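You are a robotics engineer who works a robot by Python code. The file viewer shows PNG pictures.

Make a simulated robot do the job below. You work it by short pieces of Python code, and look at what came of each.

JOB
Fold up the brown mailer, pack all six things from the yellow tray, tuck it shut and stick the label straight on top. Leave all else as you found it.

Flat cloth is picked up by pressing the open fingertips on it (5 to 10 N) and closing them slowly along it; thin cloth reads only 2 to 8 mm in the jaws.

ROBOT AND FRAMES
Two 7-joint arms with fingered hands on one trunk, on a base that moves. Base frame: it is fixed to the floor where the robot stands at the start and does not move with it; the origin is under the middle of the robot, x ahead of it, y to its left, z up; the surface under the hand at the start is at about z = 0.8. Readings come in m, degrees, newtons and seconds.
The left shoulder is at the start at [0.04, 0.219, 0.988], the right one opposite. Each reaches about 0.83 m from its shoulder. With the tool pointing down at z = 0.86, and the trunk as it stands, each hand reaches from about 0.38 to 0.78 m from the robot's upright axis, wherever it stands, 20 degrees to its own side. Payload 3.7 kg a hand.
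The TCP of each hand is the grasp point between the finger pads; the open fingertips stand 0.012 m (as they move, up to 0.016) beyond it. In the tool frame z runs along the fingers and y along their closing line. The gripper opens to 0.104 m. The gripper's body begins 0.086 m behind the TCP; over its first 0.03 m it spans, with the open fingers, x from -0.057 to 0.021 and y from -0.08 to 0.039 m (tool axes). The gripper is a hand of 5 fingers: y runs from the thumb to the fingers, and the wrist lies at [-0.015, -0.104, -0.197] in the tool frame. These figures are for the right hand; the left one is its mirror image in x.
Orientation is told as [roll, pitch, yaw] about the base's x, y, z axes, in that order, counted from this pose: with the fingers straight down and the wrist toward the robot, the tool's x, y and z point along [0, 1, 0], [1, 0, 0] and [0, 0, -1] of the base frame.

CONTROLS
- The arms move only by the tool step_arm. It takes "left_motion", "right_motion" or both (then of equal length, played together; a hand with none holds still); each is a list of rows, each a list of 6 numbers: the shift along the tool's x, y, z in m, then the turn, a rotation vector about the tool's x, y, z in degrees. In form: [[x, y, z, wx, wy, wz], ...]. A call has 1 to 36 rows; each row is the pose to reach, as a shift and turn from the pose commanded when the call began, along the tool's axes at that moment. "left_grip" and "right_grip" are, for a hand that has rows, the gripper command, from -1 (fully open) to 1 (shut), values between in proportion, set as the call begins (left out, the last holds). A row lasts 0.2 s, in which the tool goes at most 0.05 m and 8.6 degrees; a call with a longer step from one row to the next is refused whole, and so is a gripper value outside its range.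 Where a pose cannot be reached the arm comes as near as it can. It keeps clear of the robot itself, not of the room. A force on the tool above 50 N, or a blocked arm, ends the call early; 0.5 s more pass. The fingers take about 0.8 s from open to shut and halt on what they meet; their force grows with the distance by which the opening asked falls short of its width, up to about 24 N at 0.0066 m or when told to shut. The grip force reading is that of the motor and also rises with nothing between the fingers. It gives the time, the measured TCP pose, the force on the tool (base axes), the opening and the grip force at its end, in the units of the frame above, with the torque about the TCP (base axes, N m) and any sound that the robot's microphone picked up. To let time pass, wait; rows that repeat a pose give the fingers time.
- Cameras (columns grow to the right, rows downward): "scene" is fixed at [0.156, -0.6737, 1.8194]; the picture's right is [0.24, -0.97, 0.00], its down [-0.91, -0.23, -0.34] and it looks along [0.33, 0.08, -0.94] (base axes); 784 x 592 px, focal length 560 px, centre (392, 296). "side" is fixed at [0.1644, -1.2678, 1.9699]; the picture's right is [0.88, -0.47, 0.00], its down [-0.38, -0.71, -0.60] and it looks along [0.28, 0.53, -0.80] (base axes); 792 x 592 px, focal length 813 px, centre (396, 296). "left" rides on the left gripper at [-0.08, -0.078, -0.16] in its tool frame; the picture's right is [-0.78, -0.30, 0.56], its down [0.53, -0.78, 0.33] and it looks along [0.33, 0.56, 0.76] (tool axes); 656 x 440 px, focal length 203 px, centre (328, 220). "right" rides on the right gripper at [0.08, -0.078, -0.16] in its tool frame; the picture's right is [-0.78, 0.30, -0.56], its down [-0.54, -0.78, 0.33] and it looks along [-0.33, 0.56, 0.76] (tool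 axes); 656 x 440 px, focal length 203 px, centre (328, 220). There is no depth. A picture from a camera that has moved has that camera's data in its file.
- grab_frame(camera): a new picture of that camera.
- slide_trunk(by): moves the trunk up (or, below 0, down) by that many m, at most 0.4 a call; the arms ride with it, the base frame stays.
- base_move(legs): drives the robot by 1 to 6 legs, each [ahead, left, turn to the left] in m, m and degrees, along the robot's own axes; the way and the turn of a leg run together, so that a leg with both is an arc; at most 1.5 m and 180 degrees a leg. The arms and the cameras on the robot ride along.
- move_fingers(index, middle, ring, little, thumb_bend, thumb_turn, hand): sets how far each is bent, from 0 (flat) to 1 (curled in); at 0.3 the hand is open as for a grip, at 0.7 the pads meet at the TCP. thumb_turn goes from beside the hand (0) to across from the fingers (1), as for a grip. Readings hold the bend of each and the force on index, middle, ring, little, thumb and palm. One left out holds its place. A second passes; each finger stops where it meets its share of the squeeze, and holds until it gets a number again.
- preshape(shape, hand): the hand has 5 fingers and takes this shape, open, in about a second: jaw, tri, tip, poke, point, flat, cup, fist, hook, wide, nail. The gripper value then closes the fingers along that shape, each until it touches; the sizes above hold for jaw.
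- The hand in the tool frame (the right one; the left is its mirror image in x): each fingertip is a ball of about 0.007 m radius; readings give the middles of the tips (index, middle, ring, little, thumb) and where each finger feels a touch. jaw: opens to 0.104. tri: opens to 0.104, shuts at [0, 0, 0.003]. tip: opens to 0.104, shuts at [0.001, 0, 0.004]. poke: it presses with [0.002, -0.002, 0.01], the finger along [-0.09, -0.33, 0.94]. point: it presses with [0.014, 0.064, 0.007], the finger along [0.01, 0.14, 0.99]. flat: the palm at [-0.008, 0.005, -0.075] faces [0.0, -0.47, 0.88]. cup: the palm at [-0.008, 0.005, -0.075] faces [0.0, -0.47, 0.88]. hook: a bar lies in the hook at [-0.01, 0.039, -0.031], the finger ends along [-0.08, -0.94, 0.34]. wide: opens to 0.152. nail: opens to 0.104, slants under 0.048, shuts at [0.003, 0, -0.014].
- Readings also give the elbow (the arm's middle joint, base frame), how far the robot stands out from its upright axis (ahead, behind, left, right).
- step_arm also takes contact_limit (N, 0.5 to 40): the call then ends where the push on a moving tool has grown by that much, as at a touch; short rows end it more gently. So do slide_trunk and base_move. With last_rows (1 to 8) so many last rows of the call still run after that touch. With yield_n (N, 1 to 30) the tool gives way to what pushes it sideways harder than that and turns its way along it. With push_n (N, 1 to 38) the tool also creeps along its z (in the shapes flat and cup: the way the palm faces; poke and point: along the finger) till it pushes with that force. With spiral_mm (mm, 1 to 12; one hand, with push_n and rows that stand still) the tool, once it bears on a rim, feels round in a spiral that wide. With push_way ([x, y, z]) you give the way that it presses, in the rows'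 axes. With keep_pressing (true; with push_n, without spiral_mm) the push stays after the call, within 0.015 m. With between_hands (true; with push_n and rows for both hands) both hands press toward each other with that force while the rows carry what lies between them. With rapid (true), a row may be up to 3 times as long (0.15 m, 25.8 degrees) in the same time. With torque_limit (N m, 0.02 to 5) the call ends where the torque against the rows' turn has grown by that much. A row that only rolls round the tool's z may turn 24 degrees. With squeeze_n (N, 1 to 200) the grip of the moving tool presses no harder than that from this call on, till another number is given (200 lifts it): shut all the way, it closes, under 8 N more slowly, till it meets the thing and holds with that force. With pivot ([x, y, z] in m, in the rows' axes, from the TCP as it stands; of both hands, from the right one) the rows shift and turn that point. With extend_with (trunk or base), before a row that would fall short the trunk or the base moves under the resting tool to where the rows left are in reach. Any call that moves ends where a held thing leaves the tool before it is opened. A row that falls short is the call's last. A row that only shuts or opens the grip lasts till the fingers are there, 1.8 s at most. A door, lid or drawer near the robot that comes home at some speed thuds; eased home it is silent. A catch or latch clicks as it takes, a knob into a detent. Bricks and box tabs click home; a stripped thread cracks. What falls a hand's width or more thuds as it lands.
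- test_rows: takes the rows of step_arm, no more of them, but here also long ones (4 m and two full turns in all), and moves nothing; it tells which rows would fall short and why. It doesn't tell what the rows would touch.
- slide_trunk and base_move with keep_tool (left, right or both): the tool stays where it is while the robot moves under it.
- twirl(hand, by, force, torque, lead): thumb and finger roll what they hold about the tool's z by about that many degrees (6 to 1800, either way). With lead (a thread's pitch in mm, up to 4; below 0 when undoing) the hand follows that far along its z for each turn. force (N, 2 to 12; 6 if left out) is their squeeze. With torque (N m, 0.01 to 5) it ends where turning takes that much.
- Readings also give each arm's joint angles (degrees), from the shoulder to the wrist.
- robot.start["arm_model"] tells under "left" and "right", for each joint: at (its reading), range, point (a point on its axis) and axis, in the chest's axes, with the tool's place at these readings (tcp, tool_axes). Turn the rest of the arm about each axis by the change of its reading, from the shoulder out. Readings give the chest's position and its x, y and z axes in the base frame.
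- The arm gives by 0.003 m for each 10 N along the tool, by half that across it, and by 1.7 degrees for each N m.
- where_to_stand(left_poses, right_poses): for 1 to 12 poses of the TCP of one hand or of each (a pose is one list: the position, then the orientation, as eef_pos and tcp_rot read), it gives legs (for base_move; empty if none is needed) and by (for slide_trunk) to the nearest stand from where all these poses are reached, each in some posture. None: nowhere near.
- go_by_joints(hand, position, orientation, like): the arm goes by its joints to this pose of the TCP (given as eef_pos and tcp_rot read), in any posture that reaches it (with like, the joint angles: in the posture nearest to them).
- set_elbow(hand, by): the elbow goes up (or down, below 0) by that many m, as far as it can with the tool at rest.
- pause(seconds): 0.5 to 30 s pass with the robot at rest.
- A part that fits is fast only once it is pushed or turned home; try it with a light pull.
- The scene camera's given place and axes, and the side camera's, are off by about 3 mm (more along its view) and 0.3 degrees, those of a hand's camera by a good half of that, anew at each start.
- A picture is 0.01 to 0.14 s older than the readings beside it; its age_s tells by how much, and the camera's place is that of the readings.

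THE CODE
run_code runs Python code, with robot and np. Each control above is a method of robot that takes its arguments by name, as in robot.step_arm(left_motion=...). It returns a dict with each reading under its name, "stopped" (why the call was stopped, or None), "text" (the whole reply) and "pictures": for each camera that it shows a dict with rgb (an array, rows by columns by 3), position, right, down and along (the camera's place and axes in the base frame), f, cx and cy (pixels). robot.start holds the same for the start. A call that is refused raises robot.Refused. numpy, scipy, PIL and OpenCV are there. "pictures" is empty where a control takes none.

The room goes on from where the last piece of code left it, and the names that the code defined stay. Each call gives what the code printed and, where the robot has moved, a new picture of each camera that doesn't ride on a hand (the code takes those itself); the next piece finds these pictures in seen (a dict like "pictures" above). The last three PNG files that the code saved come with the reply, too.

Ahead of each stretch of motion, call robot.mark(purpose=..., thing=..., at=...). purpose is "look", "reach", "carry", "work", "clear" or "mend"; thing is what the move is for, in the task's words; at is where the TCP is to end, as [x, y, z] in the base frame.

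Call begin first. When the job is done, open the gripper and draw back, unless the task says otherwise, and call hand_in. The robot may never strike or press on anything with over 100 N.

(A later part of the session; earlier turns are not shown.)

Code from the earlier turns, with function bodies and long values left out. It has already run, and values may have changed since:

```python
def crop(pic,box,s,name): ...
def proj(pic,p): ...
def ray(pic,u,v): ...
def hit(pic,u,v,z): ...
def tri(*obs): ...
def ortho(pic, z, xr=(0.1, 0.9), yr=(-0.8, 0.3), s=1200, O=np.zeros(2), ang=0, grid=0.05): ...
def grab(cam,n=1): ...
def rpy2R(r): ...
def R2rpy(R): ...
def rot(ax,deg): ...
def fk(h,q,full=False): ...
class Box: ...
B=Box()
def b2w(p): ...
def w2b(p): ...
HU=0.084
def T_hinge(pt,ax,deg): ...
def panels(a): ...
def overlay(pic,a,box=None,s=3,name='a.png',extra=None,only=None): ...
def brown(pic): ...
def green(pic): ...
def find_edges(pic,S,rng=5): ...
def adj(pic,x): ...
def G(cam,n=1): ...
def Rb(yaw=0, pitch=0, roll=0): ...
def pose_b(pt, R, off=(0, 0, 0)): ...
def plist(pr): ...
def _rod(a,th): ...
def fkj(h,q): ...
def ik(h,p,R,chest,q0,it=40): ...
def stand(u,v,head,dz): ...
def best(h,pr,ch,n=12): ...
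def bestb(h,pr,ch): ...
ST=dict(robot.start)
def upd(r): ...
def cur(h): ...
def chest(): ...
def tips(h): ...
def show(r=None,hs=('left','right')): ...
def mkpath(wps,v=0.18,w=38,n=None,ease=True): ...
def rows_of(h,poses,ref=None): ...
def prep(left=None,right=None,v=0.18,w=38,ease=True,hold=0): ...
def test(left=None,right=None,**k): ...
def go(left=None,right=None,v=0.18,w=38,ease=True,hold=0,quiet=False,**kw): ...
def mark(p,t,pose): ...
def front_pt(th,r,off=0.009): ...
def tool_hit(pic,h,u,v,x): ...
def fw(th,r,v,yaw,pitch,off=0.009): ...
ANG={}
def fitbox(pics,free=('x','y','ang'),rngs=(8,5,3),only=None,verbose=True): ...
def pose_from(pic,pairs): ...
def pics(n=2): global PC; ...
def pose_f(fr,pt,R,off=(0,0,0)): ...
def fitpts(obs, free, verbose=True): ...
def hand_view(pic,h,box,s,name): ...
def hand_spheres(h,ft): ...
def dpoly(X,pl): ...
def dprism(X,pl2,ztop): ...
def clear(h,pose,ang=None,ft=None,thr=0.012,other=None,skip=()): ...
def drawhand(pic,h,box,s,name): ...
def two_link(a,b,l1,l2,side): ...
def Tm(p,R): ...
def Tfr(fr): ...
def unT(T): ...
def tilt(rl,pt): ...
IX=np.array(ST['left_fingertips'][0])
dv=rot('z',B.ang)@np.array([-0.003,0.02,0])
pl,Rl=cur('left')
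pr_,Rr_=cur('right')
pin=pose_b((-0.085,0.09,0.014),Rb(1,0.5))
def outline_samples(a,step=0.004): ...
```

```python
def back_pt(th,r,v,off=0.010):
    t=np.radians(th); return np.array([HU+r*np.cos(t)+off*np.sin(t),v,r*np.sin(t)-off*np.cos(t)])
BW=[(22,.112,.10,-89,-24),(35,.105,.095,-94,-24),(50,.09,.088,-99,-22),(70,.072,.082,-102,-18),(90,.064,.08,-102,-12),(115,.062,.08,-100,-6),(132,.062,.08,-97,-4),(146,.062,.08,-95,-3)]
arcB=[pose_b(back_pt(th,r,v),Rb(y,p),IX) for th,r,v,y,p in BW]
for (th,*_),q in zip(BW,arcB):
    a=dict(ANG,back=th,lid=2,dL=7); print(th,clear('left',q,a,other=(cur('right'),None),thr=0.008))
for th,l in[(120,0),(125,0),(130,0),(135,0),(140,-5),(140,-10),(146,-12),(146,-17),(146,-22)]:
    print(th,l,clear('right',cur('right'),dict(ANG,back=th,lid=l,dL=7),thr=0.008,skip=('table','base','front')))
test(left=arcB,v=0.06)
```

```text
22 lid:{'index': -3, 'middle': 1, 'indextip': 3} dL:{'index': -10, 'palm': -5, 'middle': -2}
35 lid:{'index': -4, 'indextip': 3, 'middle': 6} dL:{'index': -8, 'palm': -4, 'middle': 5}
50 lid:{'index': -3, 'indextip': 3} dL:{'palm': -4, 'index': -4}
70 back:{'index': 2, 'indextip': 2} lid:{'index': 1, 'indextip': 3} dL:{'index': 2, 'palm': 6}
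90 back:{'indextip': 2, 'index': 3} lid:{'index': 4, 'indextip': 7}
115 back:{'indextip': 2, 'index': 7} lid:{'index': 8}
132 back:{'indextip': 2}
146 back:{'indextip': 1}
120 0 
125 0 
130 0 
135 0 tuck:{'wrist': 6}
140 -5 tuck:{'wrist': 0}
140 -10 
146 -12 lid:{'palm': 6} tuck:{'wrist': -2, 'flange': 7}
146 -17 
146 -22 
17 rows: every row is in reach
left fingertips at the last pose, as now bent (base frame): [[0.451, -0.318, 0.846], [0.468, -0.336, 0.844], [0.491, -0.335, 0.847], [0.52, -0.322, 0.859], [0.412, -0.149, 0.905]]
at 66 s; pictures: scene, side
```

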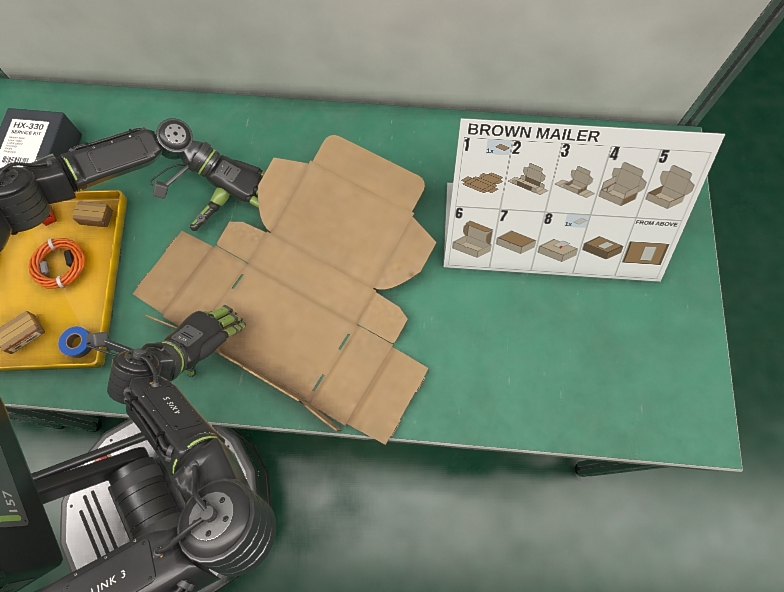

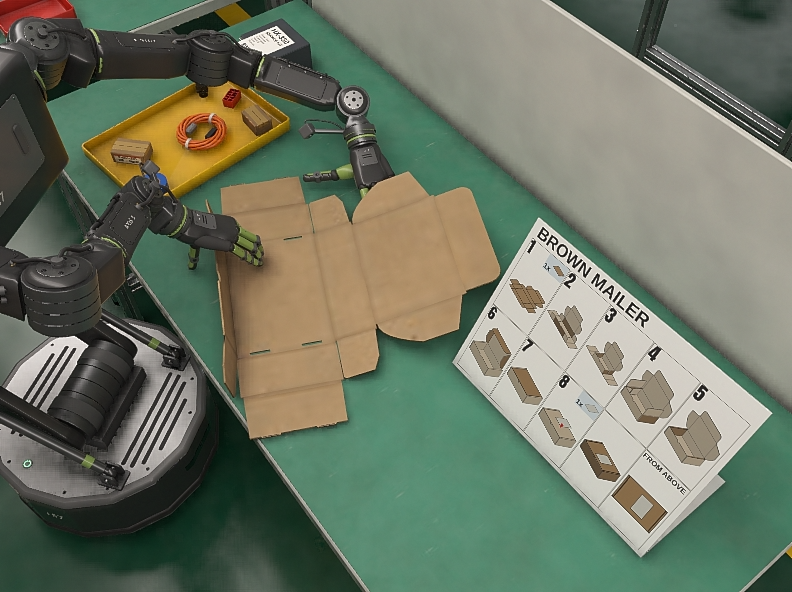

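```python
r=go(right=[cur('right')],hold=1,push_n=22,keep_pressing=True,quiet=True)
mark('work','brown mailer back wall',arcB[4])
r=go(left=arcB[:5],v=0.06,hold=2); show(hs=('right',)); print(ST['left_touch'],tips('left')[0])
pics(); ANG.update(back=88,lid=3,dL=8)
fitbox(PC.values(),('x','y','ang'),(8,5,3),only=['iR','oR','iL','oL'])
fitbox(PC.values(),('back','lid'),(12,8,5,3),only=['lid','tuck','dR','ebR'])
overlay(PC['scene'],ANG,(110,130,460,460),4,'a.png'); overlay(PC['right'],ANG,None,2,'b.png');overlay(PC['left'],ANG,None,2,'c.png')
```

```text
stopped: None | t 70.1 | [('left_mean force', [3.44, 0.38, 0.58]), ('right_mean force', [-8.2, 3.09, 21.33])]
   ["left joints allow a turn about the tool's z of: [100.0, -40.0]"]
left tcp_b [0.1256 0.1641 0.0263] rpy_b [   0.3  -12.7 -101.2] F_b [2.8 1.  0.7] w 0.1704 ff [3.3, 0.1, 0.0, 0.1, 0.0, 0.1] q [ 67.  54. -72.  72. 124. -62. -71.]
right tcp_b [-0.0857  0.0888  0.01  ] rpy_b [-0.2 -2.4  1.9] F_b [-8.5  1.5 21. ] w 0.1028 ff [0.0, 20.8, 0.1, 0.0, 0.2, 0.0] q [  93.    7. -112.  113.   42.  -65.   94.]
[[-0.0126, 0.0961, -0.0238], None, None, None, None] [0.10100458 0.07924787 0.06967201]
O [ 0.3927 -0.3852  0.8025] ang -15.69 {'front': np.float64(80.8), 'efL': np.float64(-7.8), 'efR': -8, 'back': 88, 'lid': 3, 'dL': 8} n [118, 109, 41, 65] med 0.18
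O [ 0.3927 -0.3852  0.8025] ang -15.69 {'front': np.float64(80.8), 'efL': np.float64(-7.8), 'efR': -8, 'back': np.float64(83.2), 'lid': np.float64(9.6), 'dL': 8} n [27, 45, 6, 25] med 0.22
at 70 s; pictures: scene, side, a.png, b.png, c.png
```

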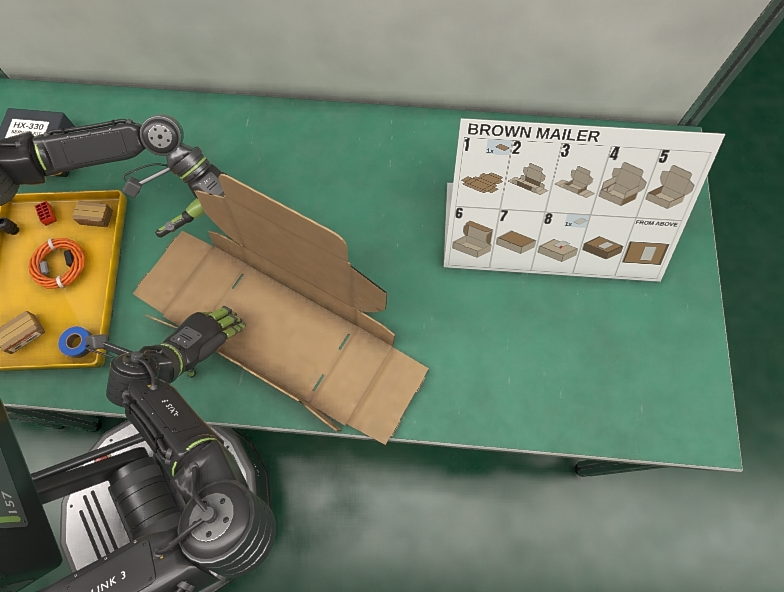

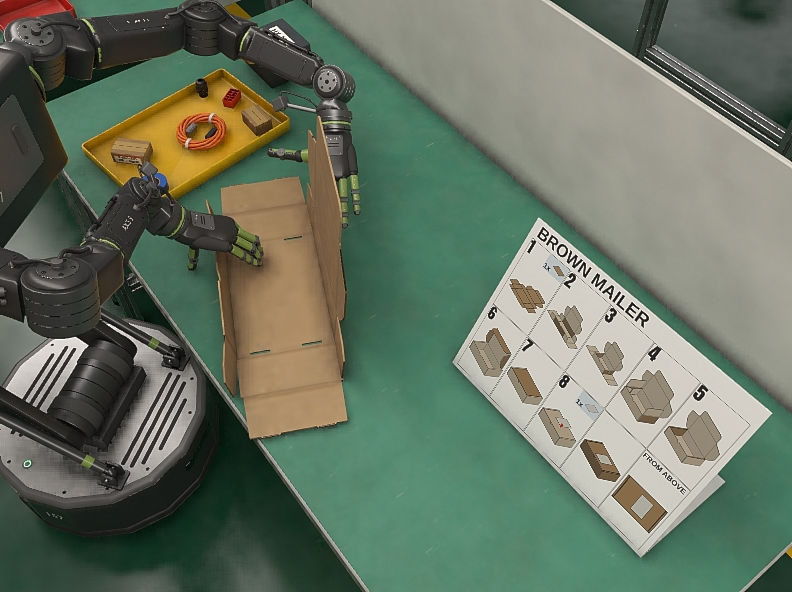

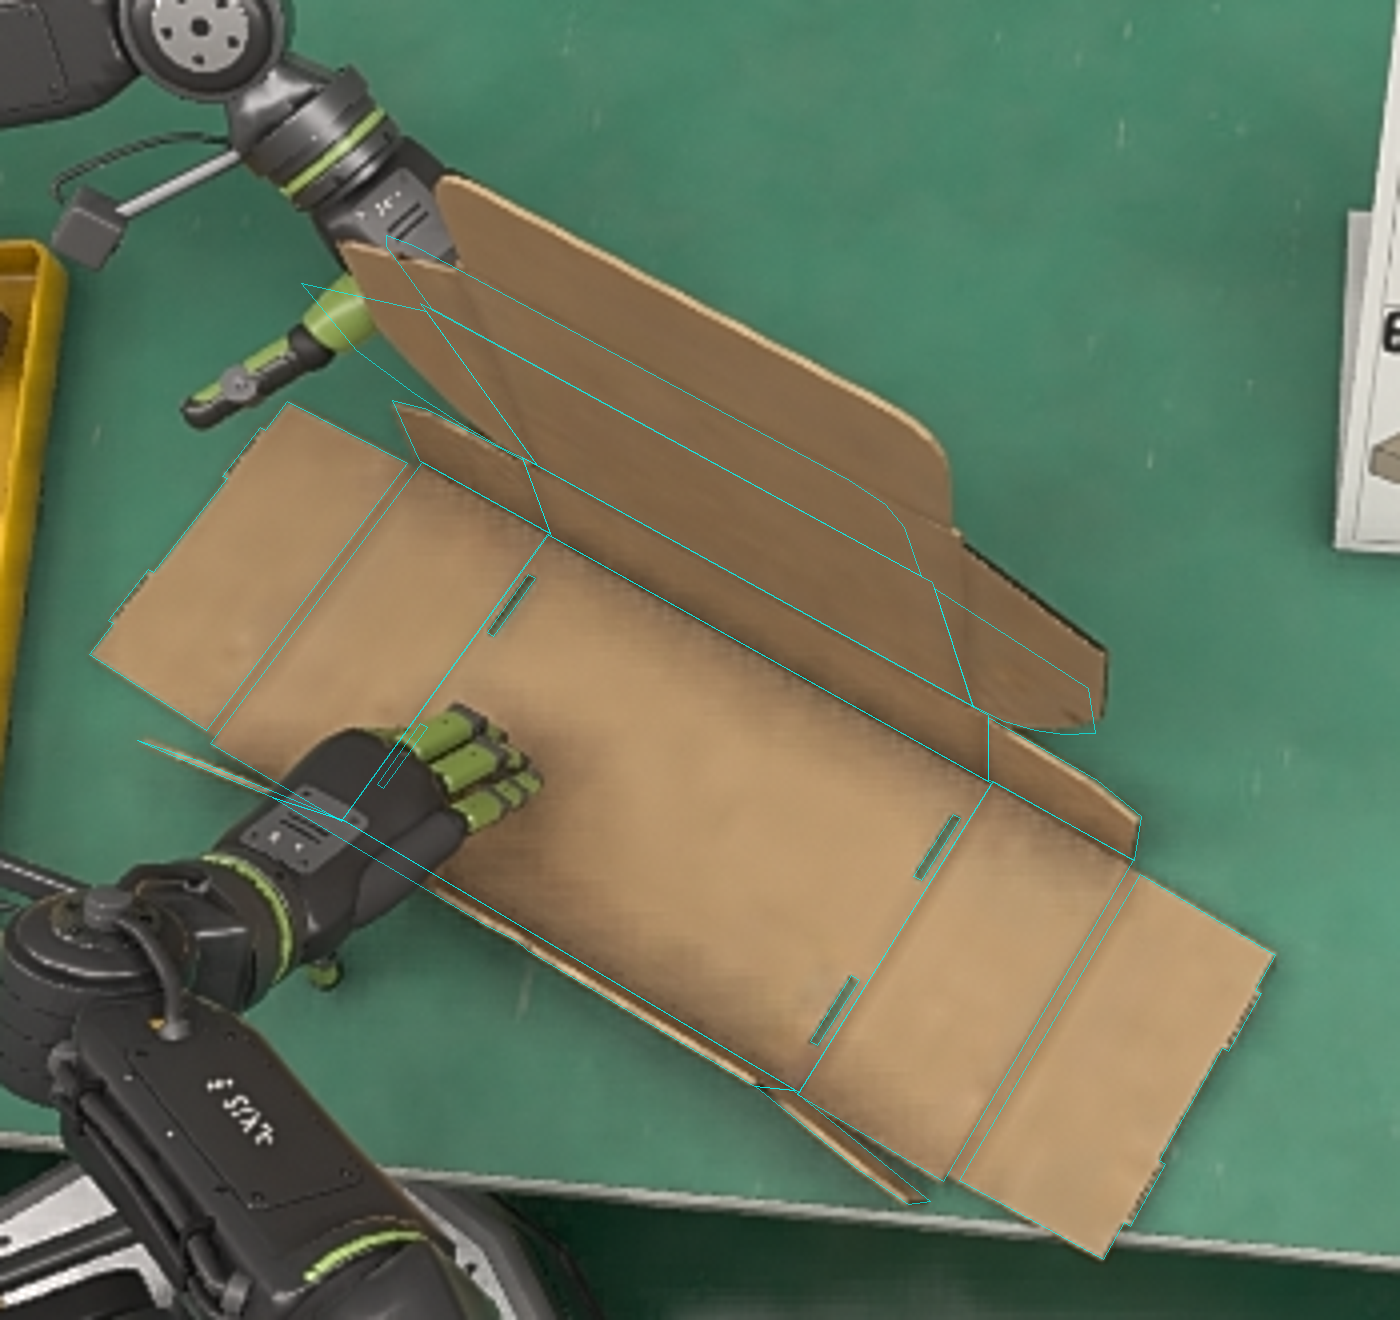

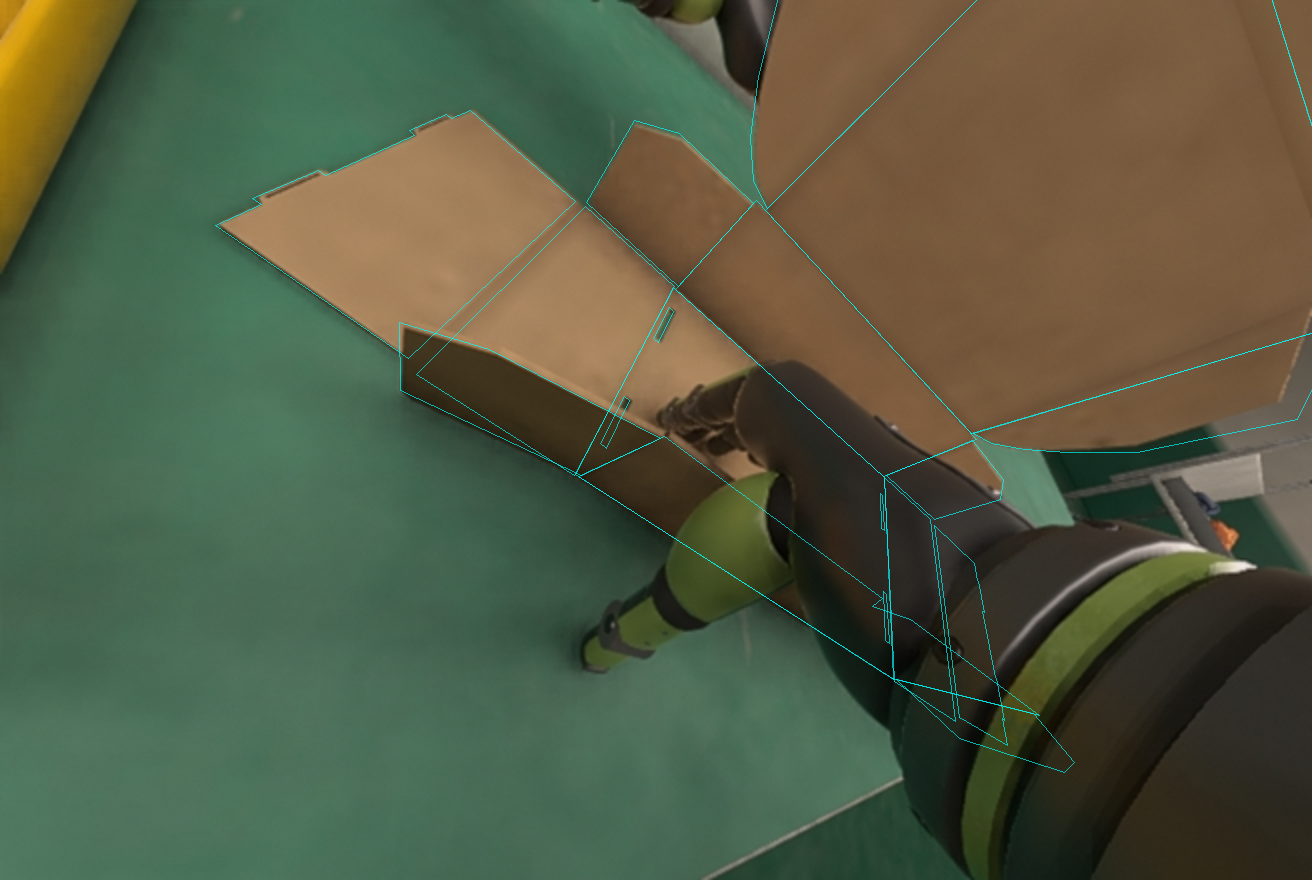

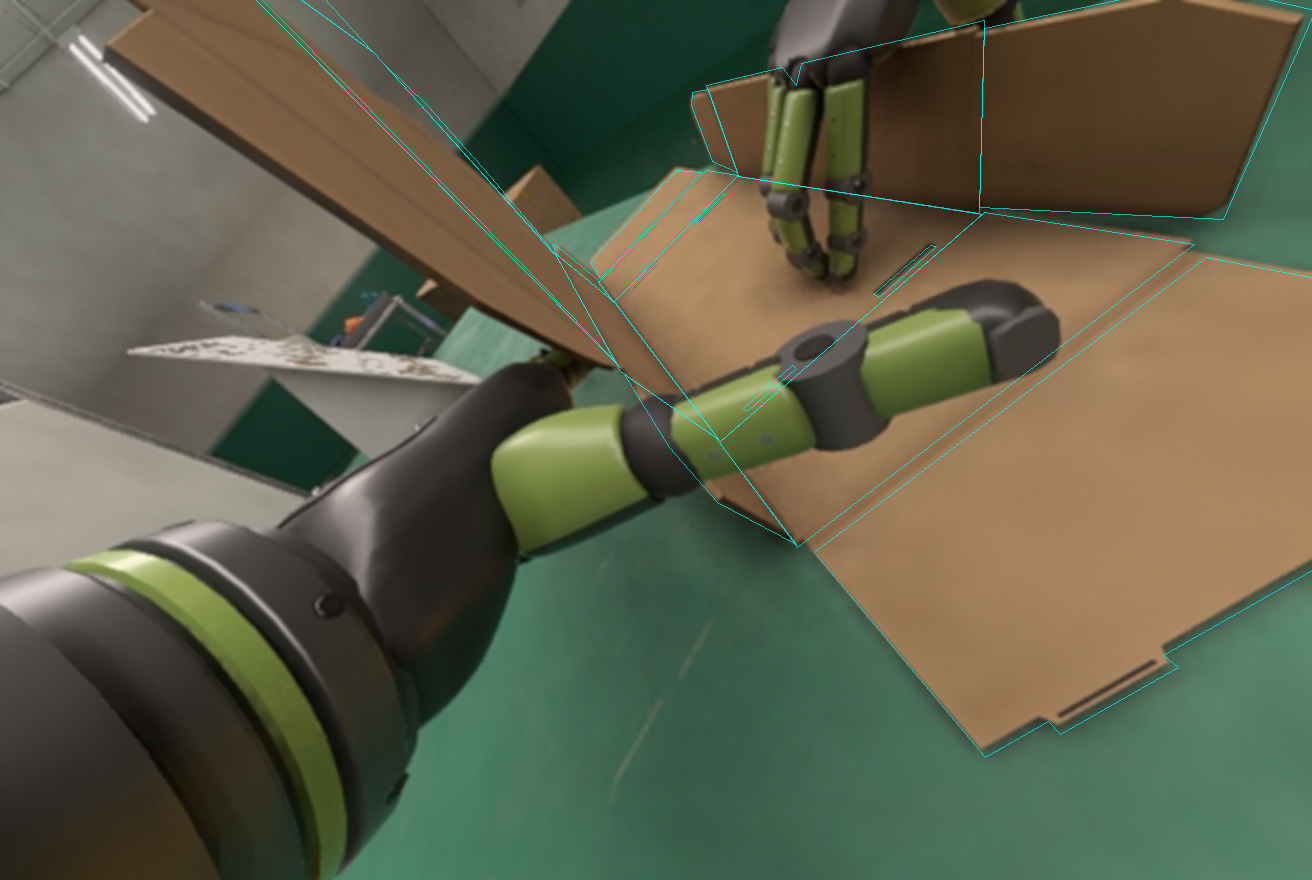

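```python
ANG.update(lid=0)
BW=[(105,.058,.08,-97,-10,-10),(125,.058,.08,-93,-6,-20),(146,.058,.08,-90,-4,-24)]
arcB2=[pose_b(back_pt(th,r,v,0.006),Rb(y,p,ro),IX) for th,r,v,y,p,ro in BW]
for (th,*_),q in zip(BW,arcB2):
    a=dict(ANG,back=th,lid=0,dL=5); print(th,clear('left',q,a,other=(cur('right'),None),thr=0.008))
test(left=arcB2,v=0.05)
mark('work','brown mailer back wall',arcB2[-1])
r=go(left=arcB2[:2],v=0.05,ease=False,quiet=True)
r=go(left=arcB2[2:],v=0.025,contact_limit=7,hold=2); show(hs=('right',)); print(ST['left_touch'],tips('left')[:2])
pics(); ANG.update(back=142,lid=-3)
fitbox(PC.values(),('x','y','ang'),(8,5,3),only=['iR','iL'])
overlay(PC['side'],ANG,(110,110,460,460),4,'a.png'); overlay(PC['right'],ANG,None,2,'b.png');overlay(PC['left'],ANG,None,2,'c.png')
```

```text
105 back:{'indextip': 1, 'index': 4}
125 back:{'indextip': 0, 'index': 6}
146 back:{'indextip': -2, 'middletip': -1, 'index': 7}
11 rows: every row is in reach
left fingertips at the last pose, as now bent (base frame): [[0.454, -0.316, 0.833], [0.466, -0.331, 0.824], [0.488, -0.329, 0.818], [0.519, -0.314, 0.82], [0.43, -0.158, 0.927]]
stopped: None | t 73.7 | [('left_mean force', [4.9, -0.71, 3.0]), ('right_mean force', [-8.81, 2.19, 22.45])]
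   ["left joints allow a turn about the tool's z of: [70.0, -230.0]"]
left tcp_b [0.0386 0.1746 0.008 ] rpy_b [-24.2  -4.3 -88.2] F_b [5.1 0.8 2.9] w 0.1713 ff [4.8, 1.1, 0.1, 0.0, 0.0, 0.1] q [ 65.  58. -77.  82. 125. -64. -45.]
right tcp_b [-0.086   0.0892  0.0099] rpy_b [-0.3 -2.5  1.8] F_b [-8.8 -0.4 23. ] w 0.0963 ff [0.1, 22.3, 0.0, 0.0, 0.1, 0.0] q [  93.    7. -112.  113.   41.  -65.   94.]
[[-0.0102, 0.098, -0.0233], [0.0099, 0.1069, -0.0155], None, None, None] [[0.04516594 0.07787474 0.04335522]
 [0.0614401  0.07014159 0.02982599]]
O [ 0.3926 -0.3863  0.8025] ang -15.74 {'front': np.float64(80.8), 'efL': np.float64(-7.8), 'efR': -8, 'back': 142, 'lid': -3, 'dL': 8} n [86, 60, 52, 60] med 0.36
at 77 s; pictures: scene, side, a.png, b.png, c.png
```

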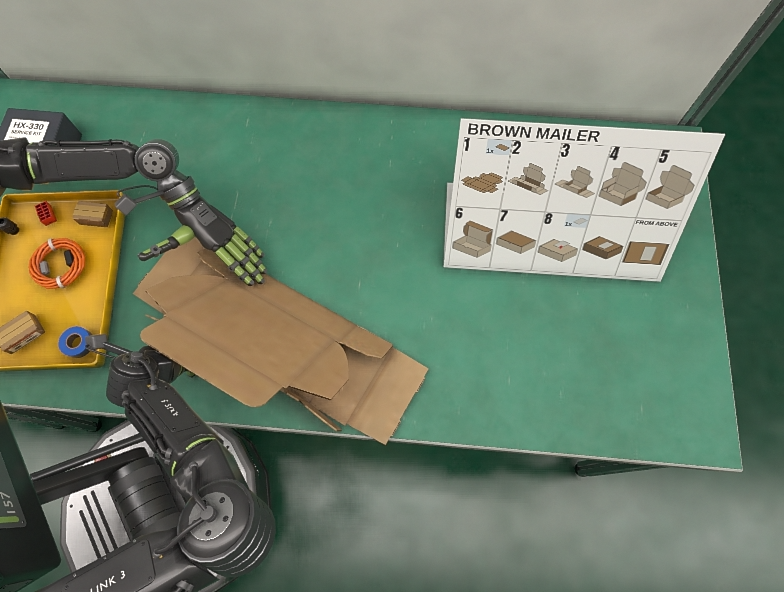

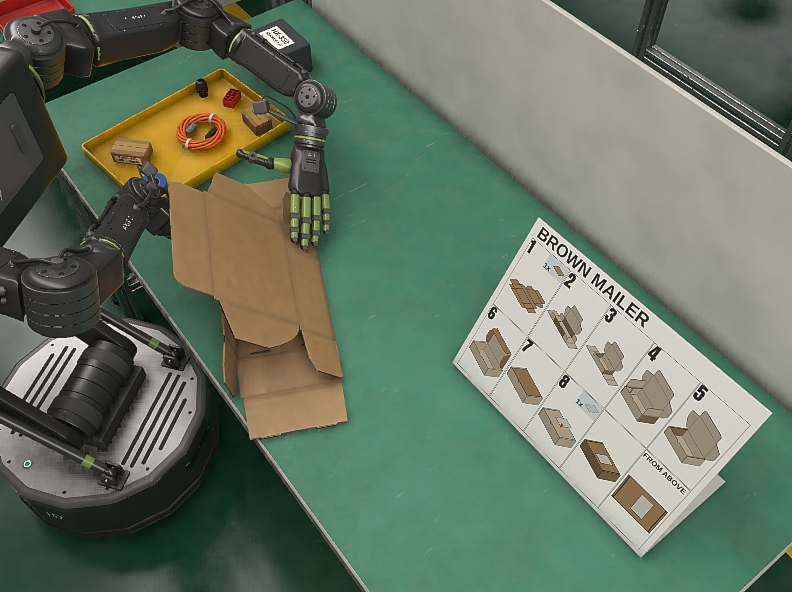

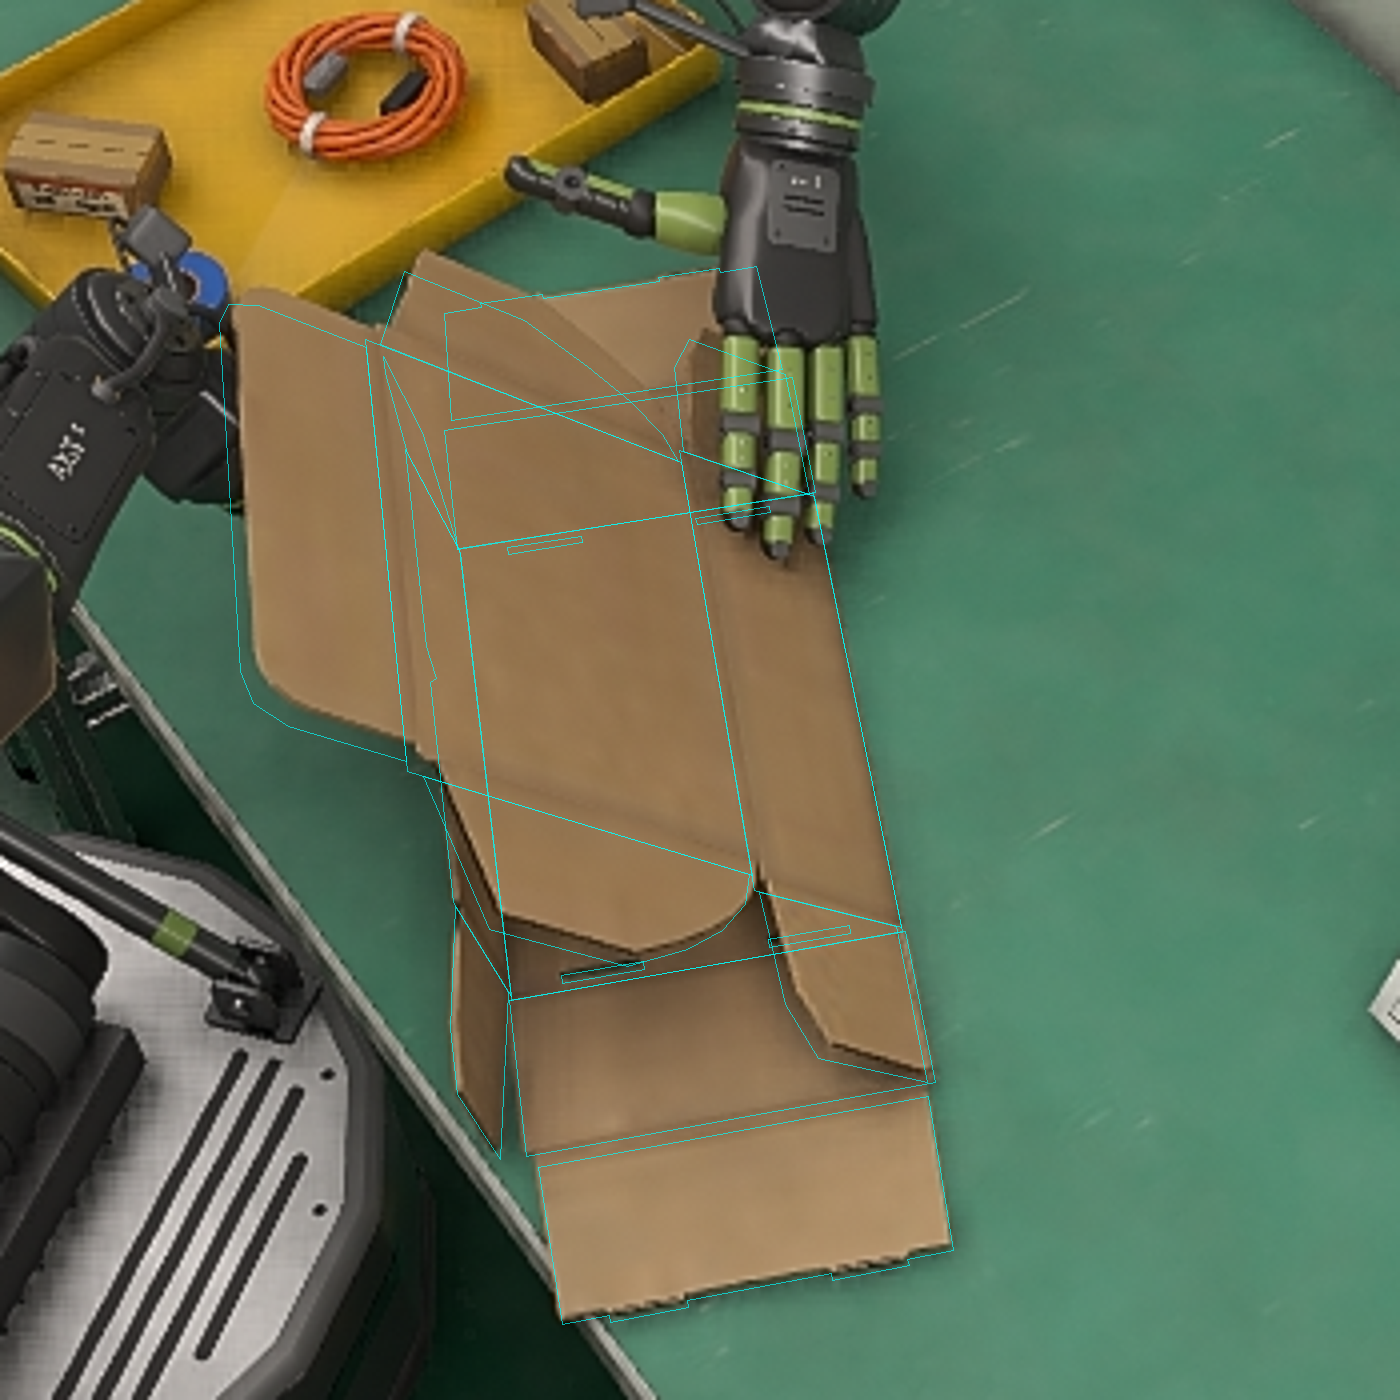

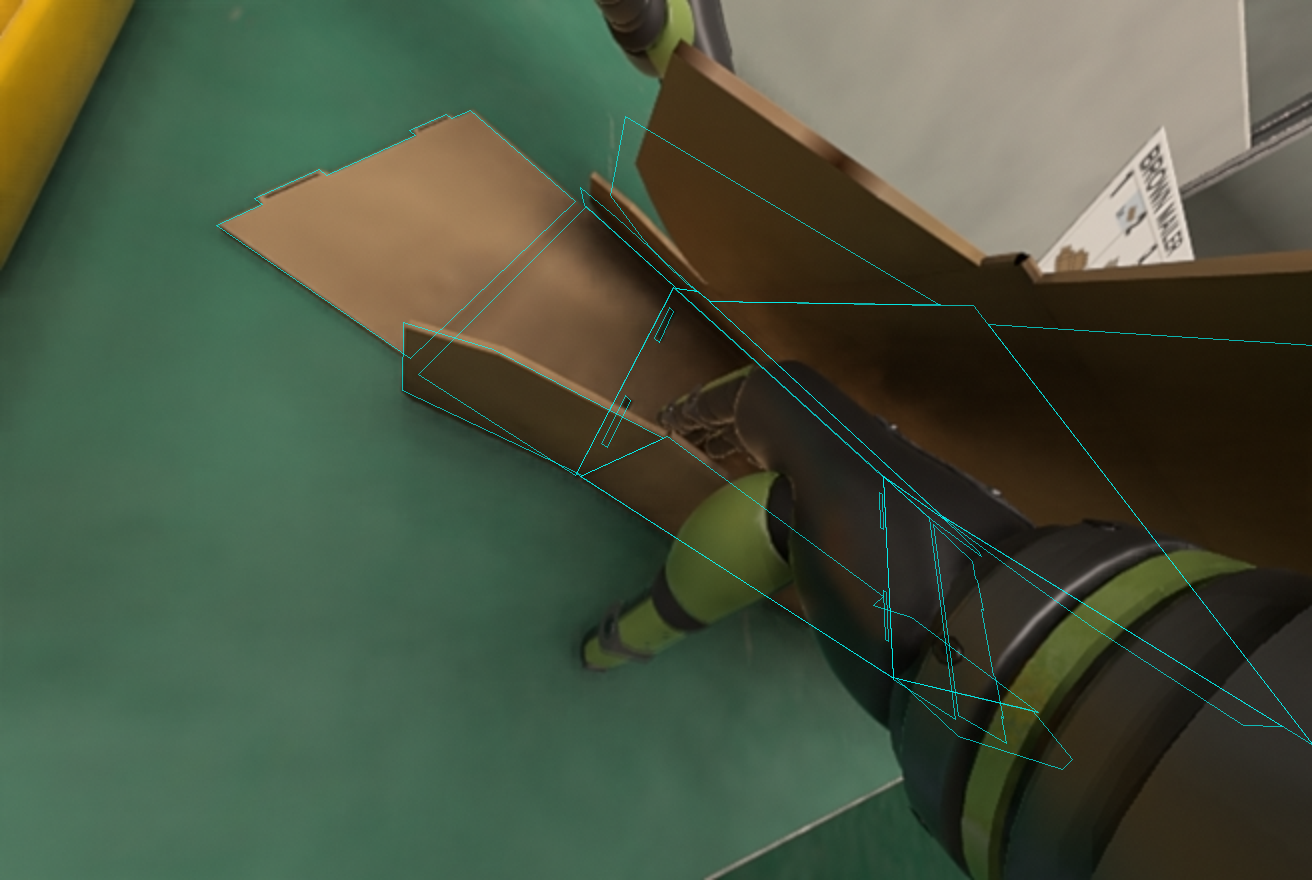

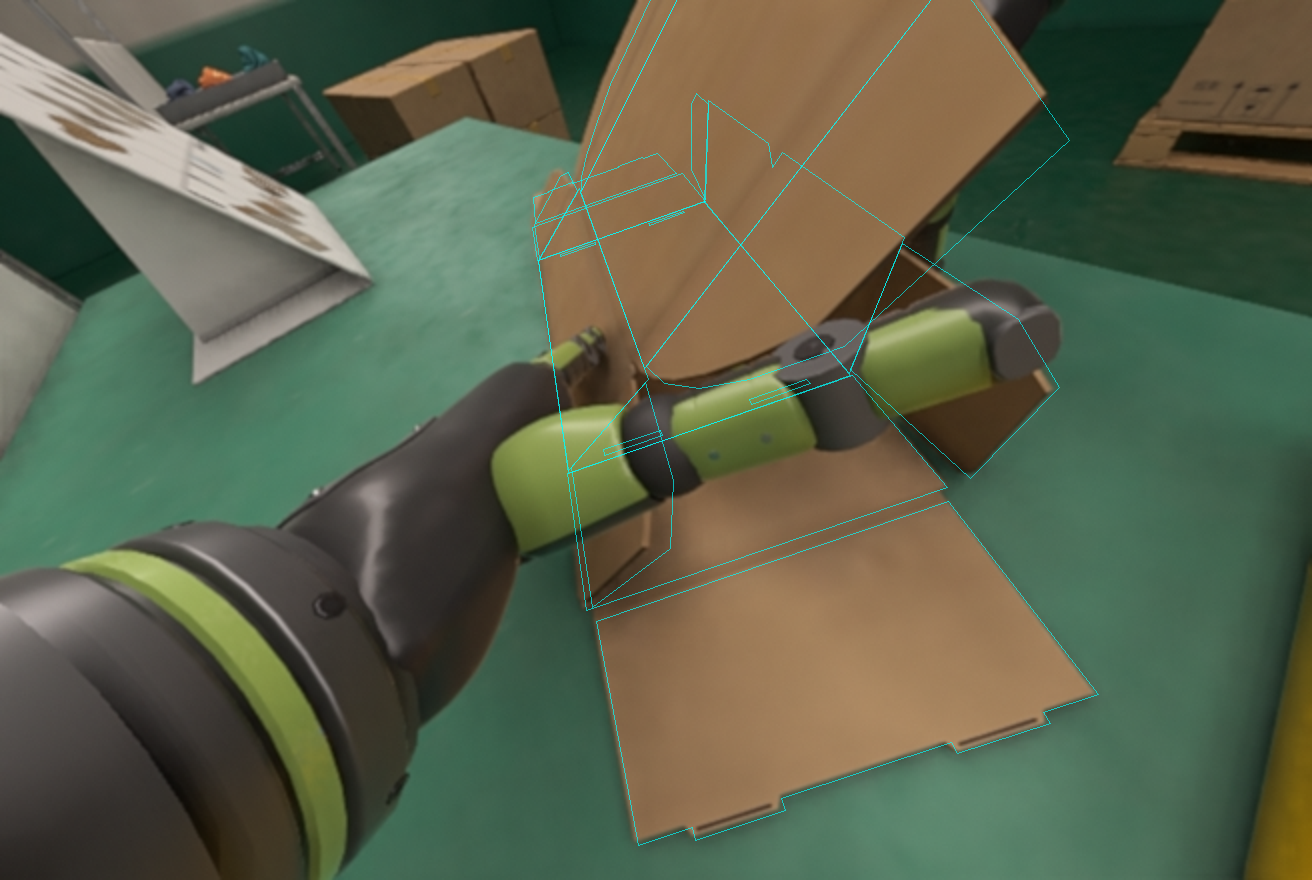

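```python
q=pose_b(back_pt(161,0.062,0.08,0.006),Rb(-90,-4,-17),IX)
print(clear('left',q,dict(ANG,back=147,lid=-12,dL=5),other=(cur('right'),None),thr=0.008))
mark('work','brown mailer back wall',q)
r=go(left=[q],v=0.015,contact_limit=6,hold=3); show(hs=('right',)); print(ST['left_touch'],tips('left')[:2])
pics(); ANG.update(back=146,lid=-11,dL=5)
overlay(PC['side'],ANG,(110,110,460,460),4,'a.png'); overlay(PC['right'],ANG,None,2,'b.png');overlay(PC['left'],ANG,None,2,'c.png')
```

```text
base:{'ringtip': 6} back:{'index': -6, 'middletip': -5, 'indextip': -5} lid:{'index': 3, 'indextip': 7}
stopped: stopped in row 5 (left hand): the force on the tool changed by as much as was asked; the commanded pose now lies on the row's line, as far along as the tool got | t 78.9 | []
   ["left joints allow a turn about the tool's z of: [120.0, -210.0]", "stopped in row 5 (left hand): the force on the tool changed by as much as was asked; the commanded pose now lies on the row's line, as far along as the tool got"]
left tcp_b [0.037  0.1749 0.0071] rpy_b [-20.7  -5.6 -86.8] F_b [4.2 0.2 2.2] w 0.1707 ff [4.2, 0.0, 0.1, 0.1, 0.0, 0.0] q [ 64.  60. -77.  86. 123. -59. -44.]
right tcp_b [-0.0869  0.0898  0.0098] rpy_b [-0.2 -2.5  1.8] F_b [-9.   0.4 21.7] w 0.0964 ff [0.0, 21.5, 0.0, 0.0, 0.3, 0.0] q [  93.    7. -112.  113.   41.  -66.   94.]
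[[-0.011, 0.097, -0.0219], None, None, None, None] [[0.04292837 0.08070052 0.0441591 ]
 [0.06023916 0.07121623 0.03087585]]
at 83 s; pictures: scene, side, a.png, b.png, c.png
```

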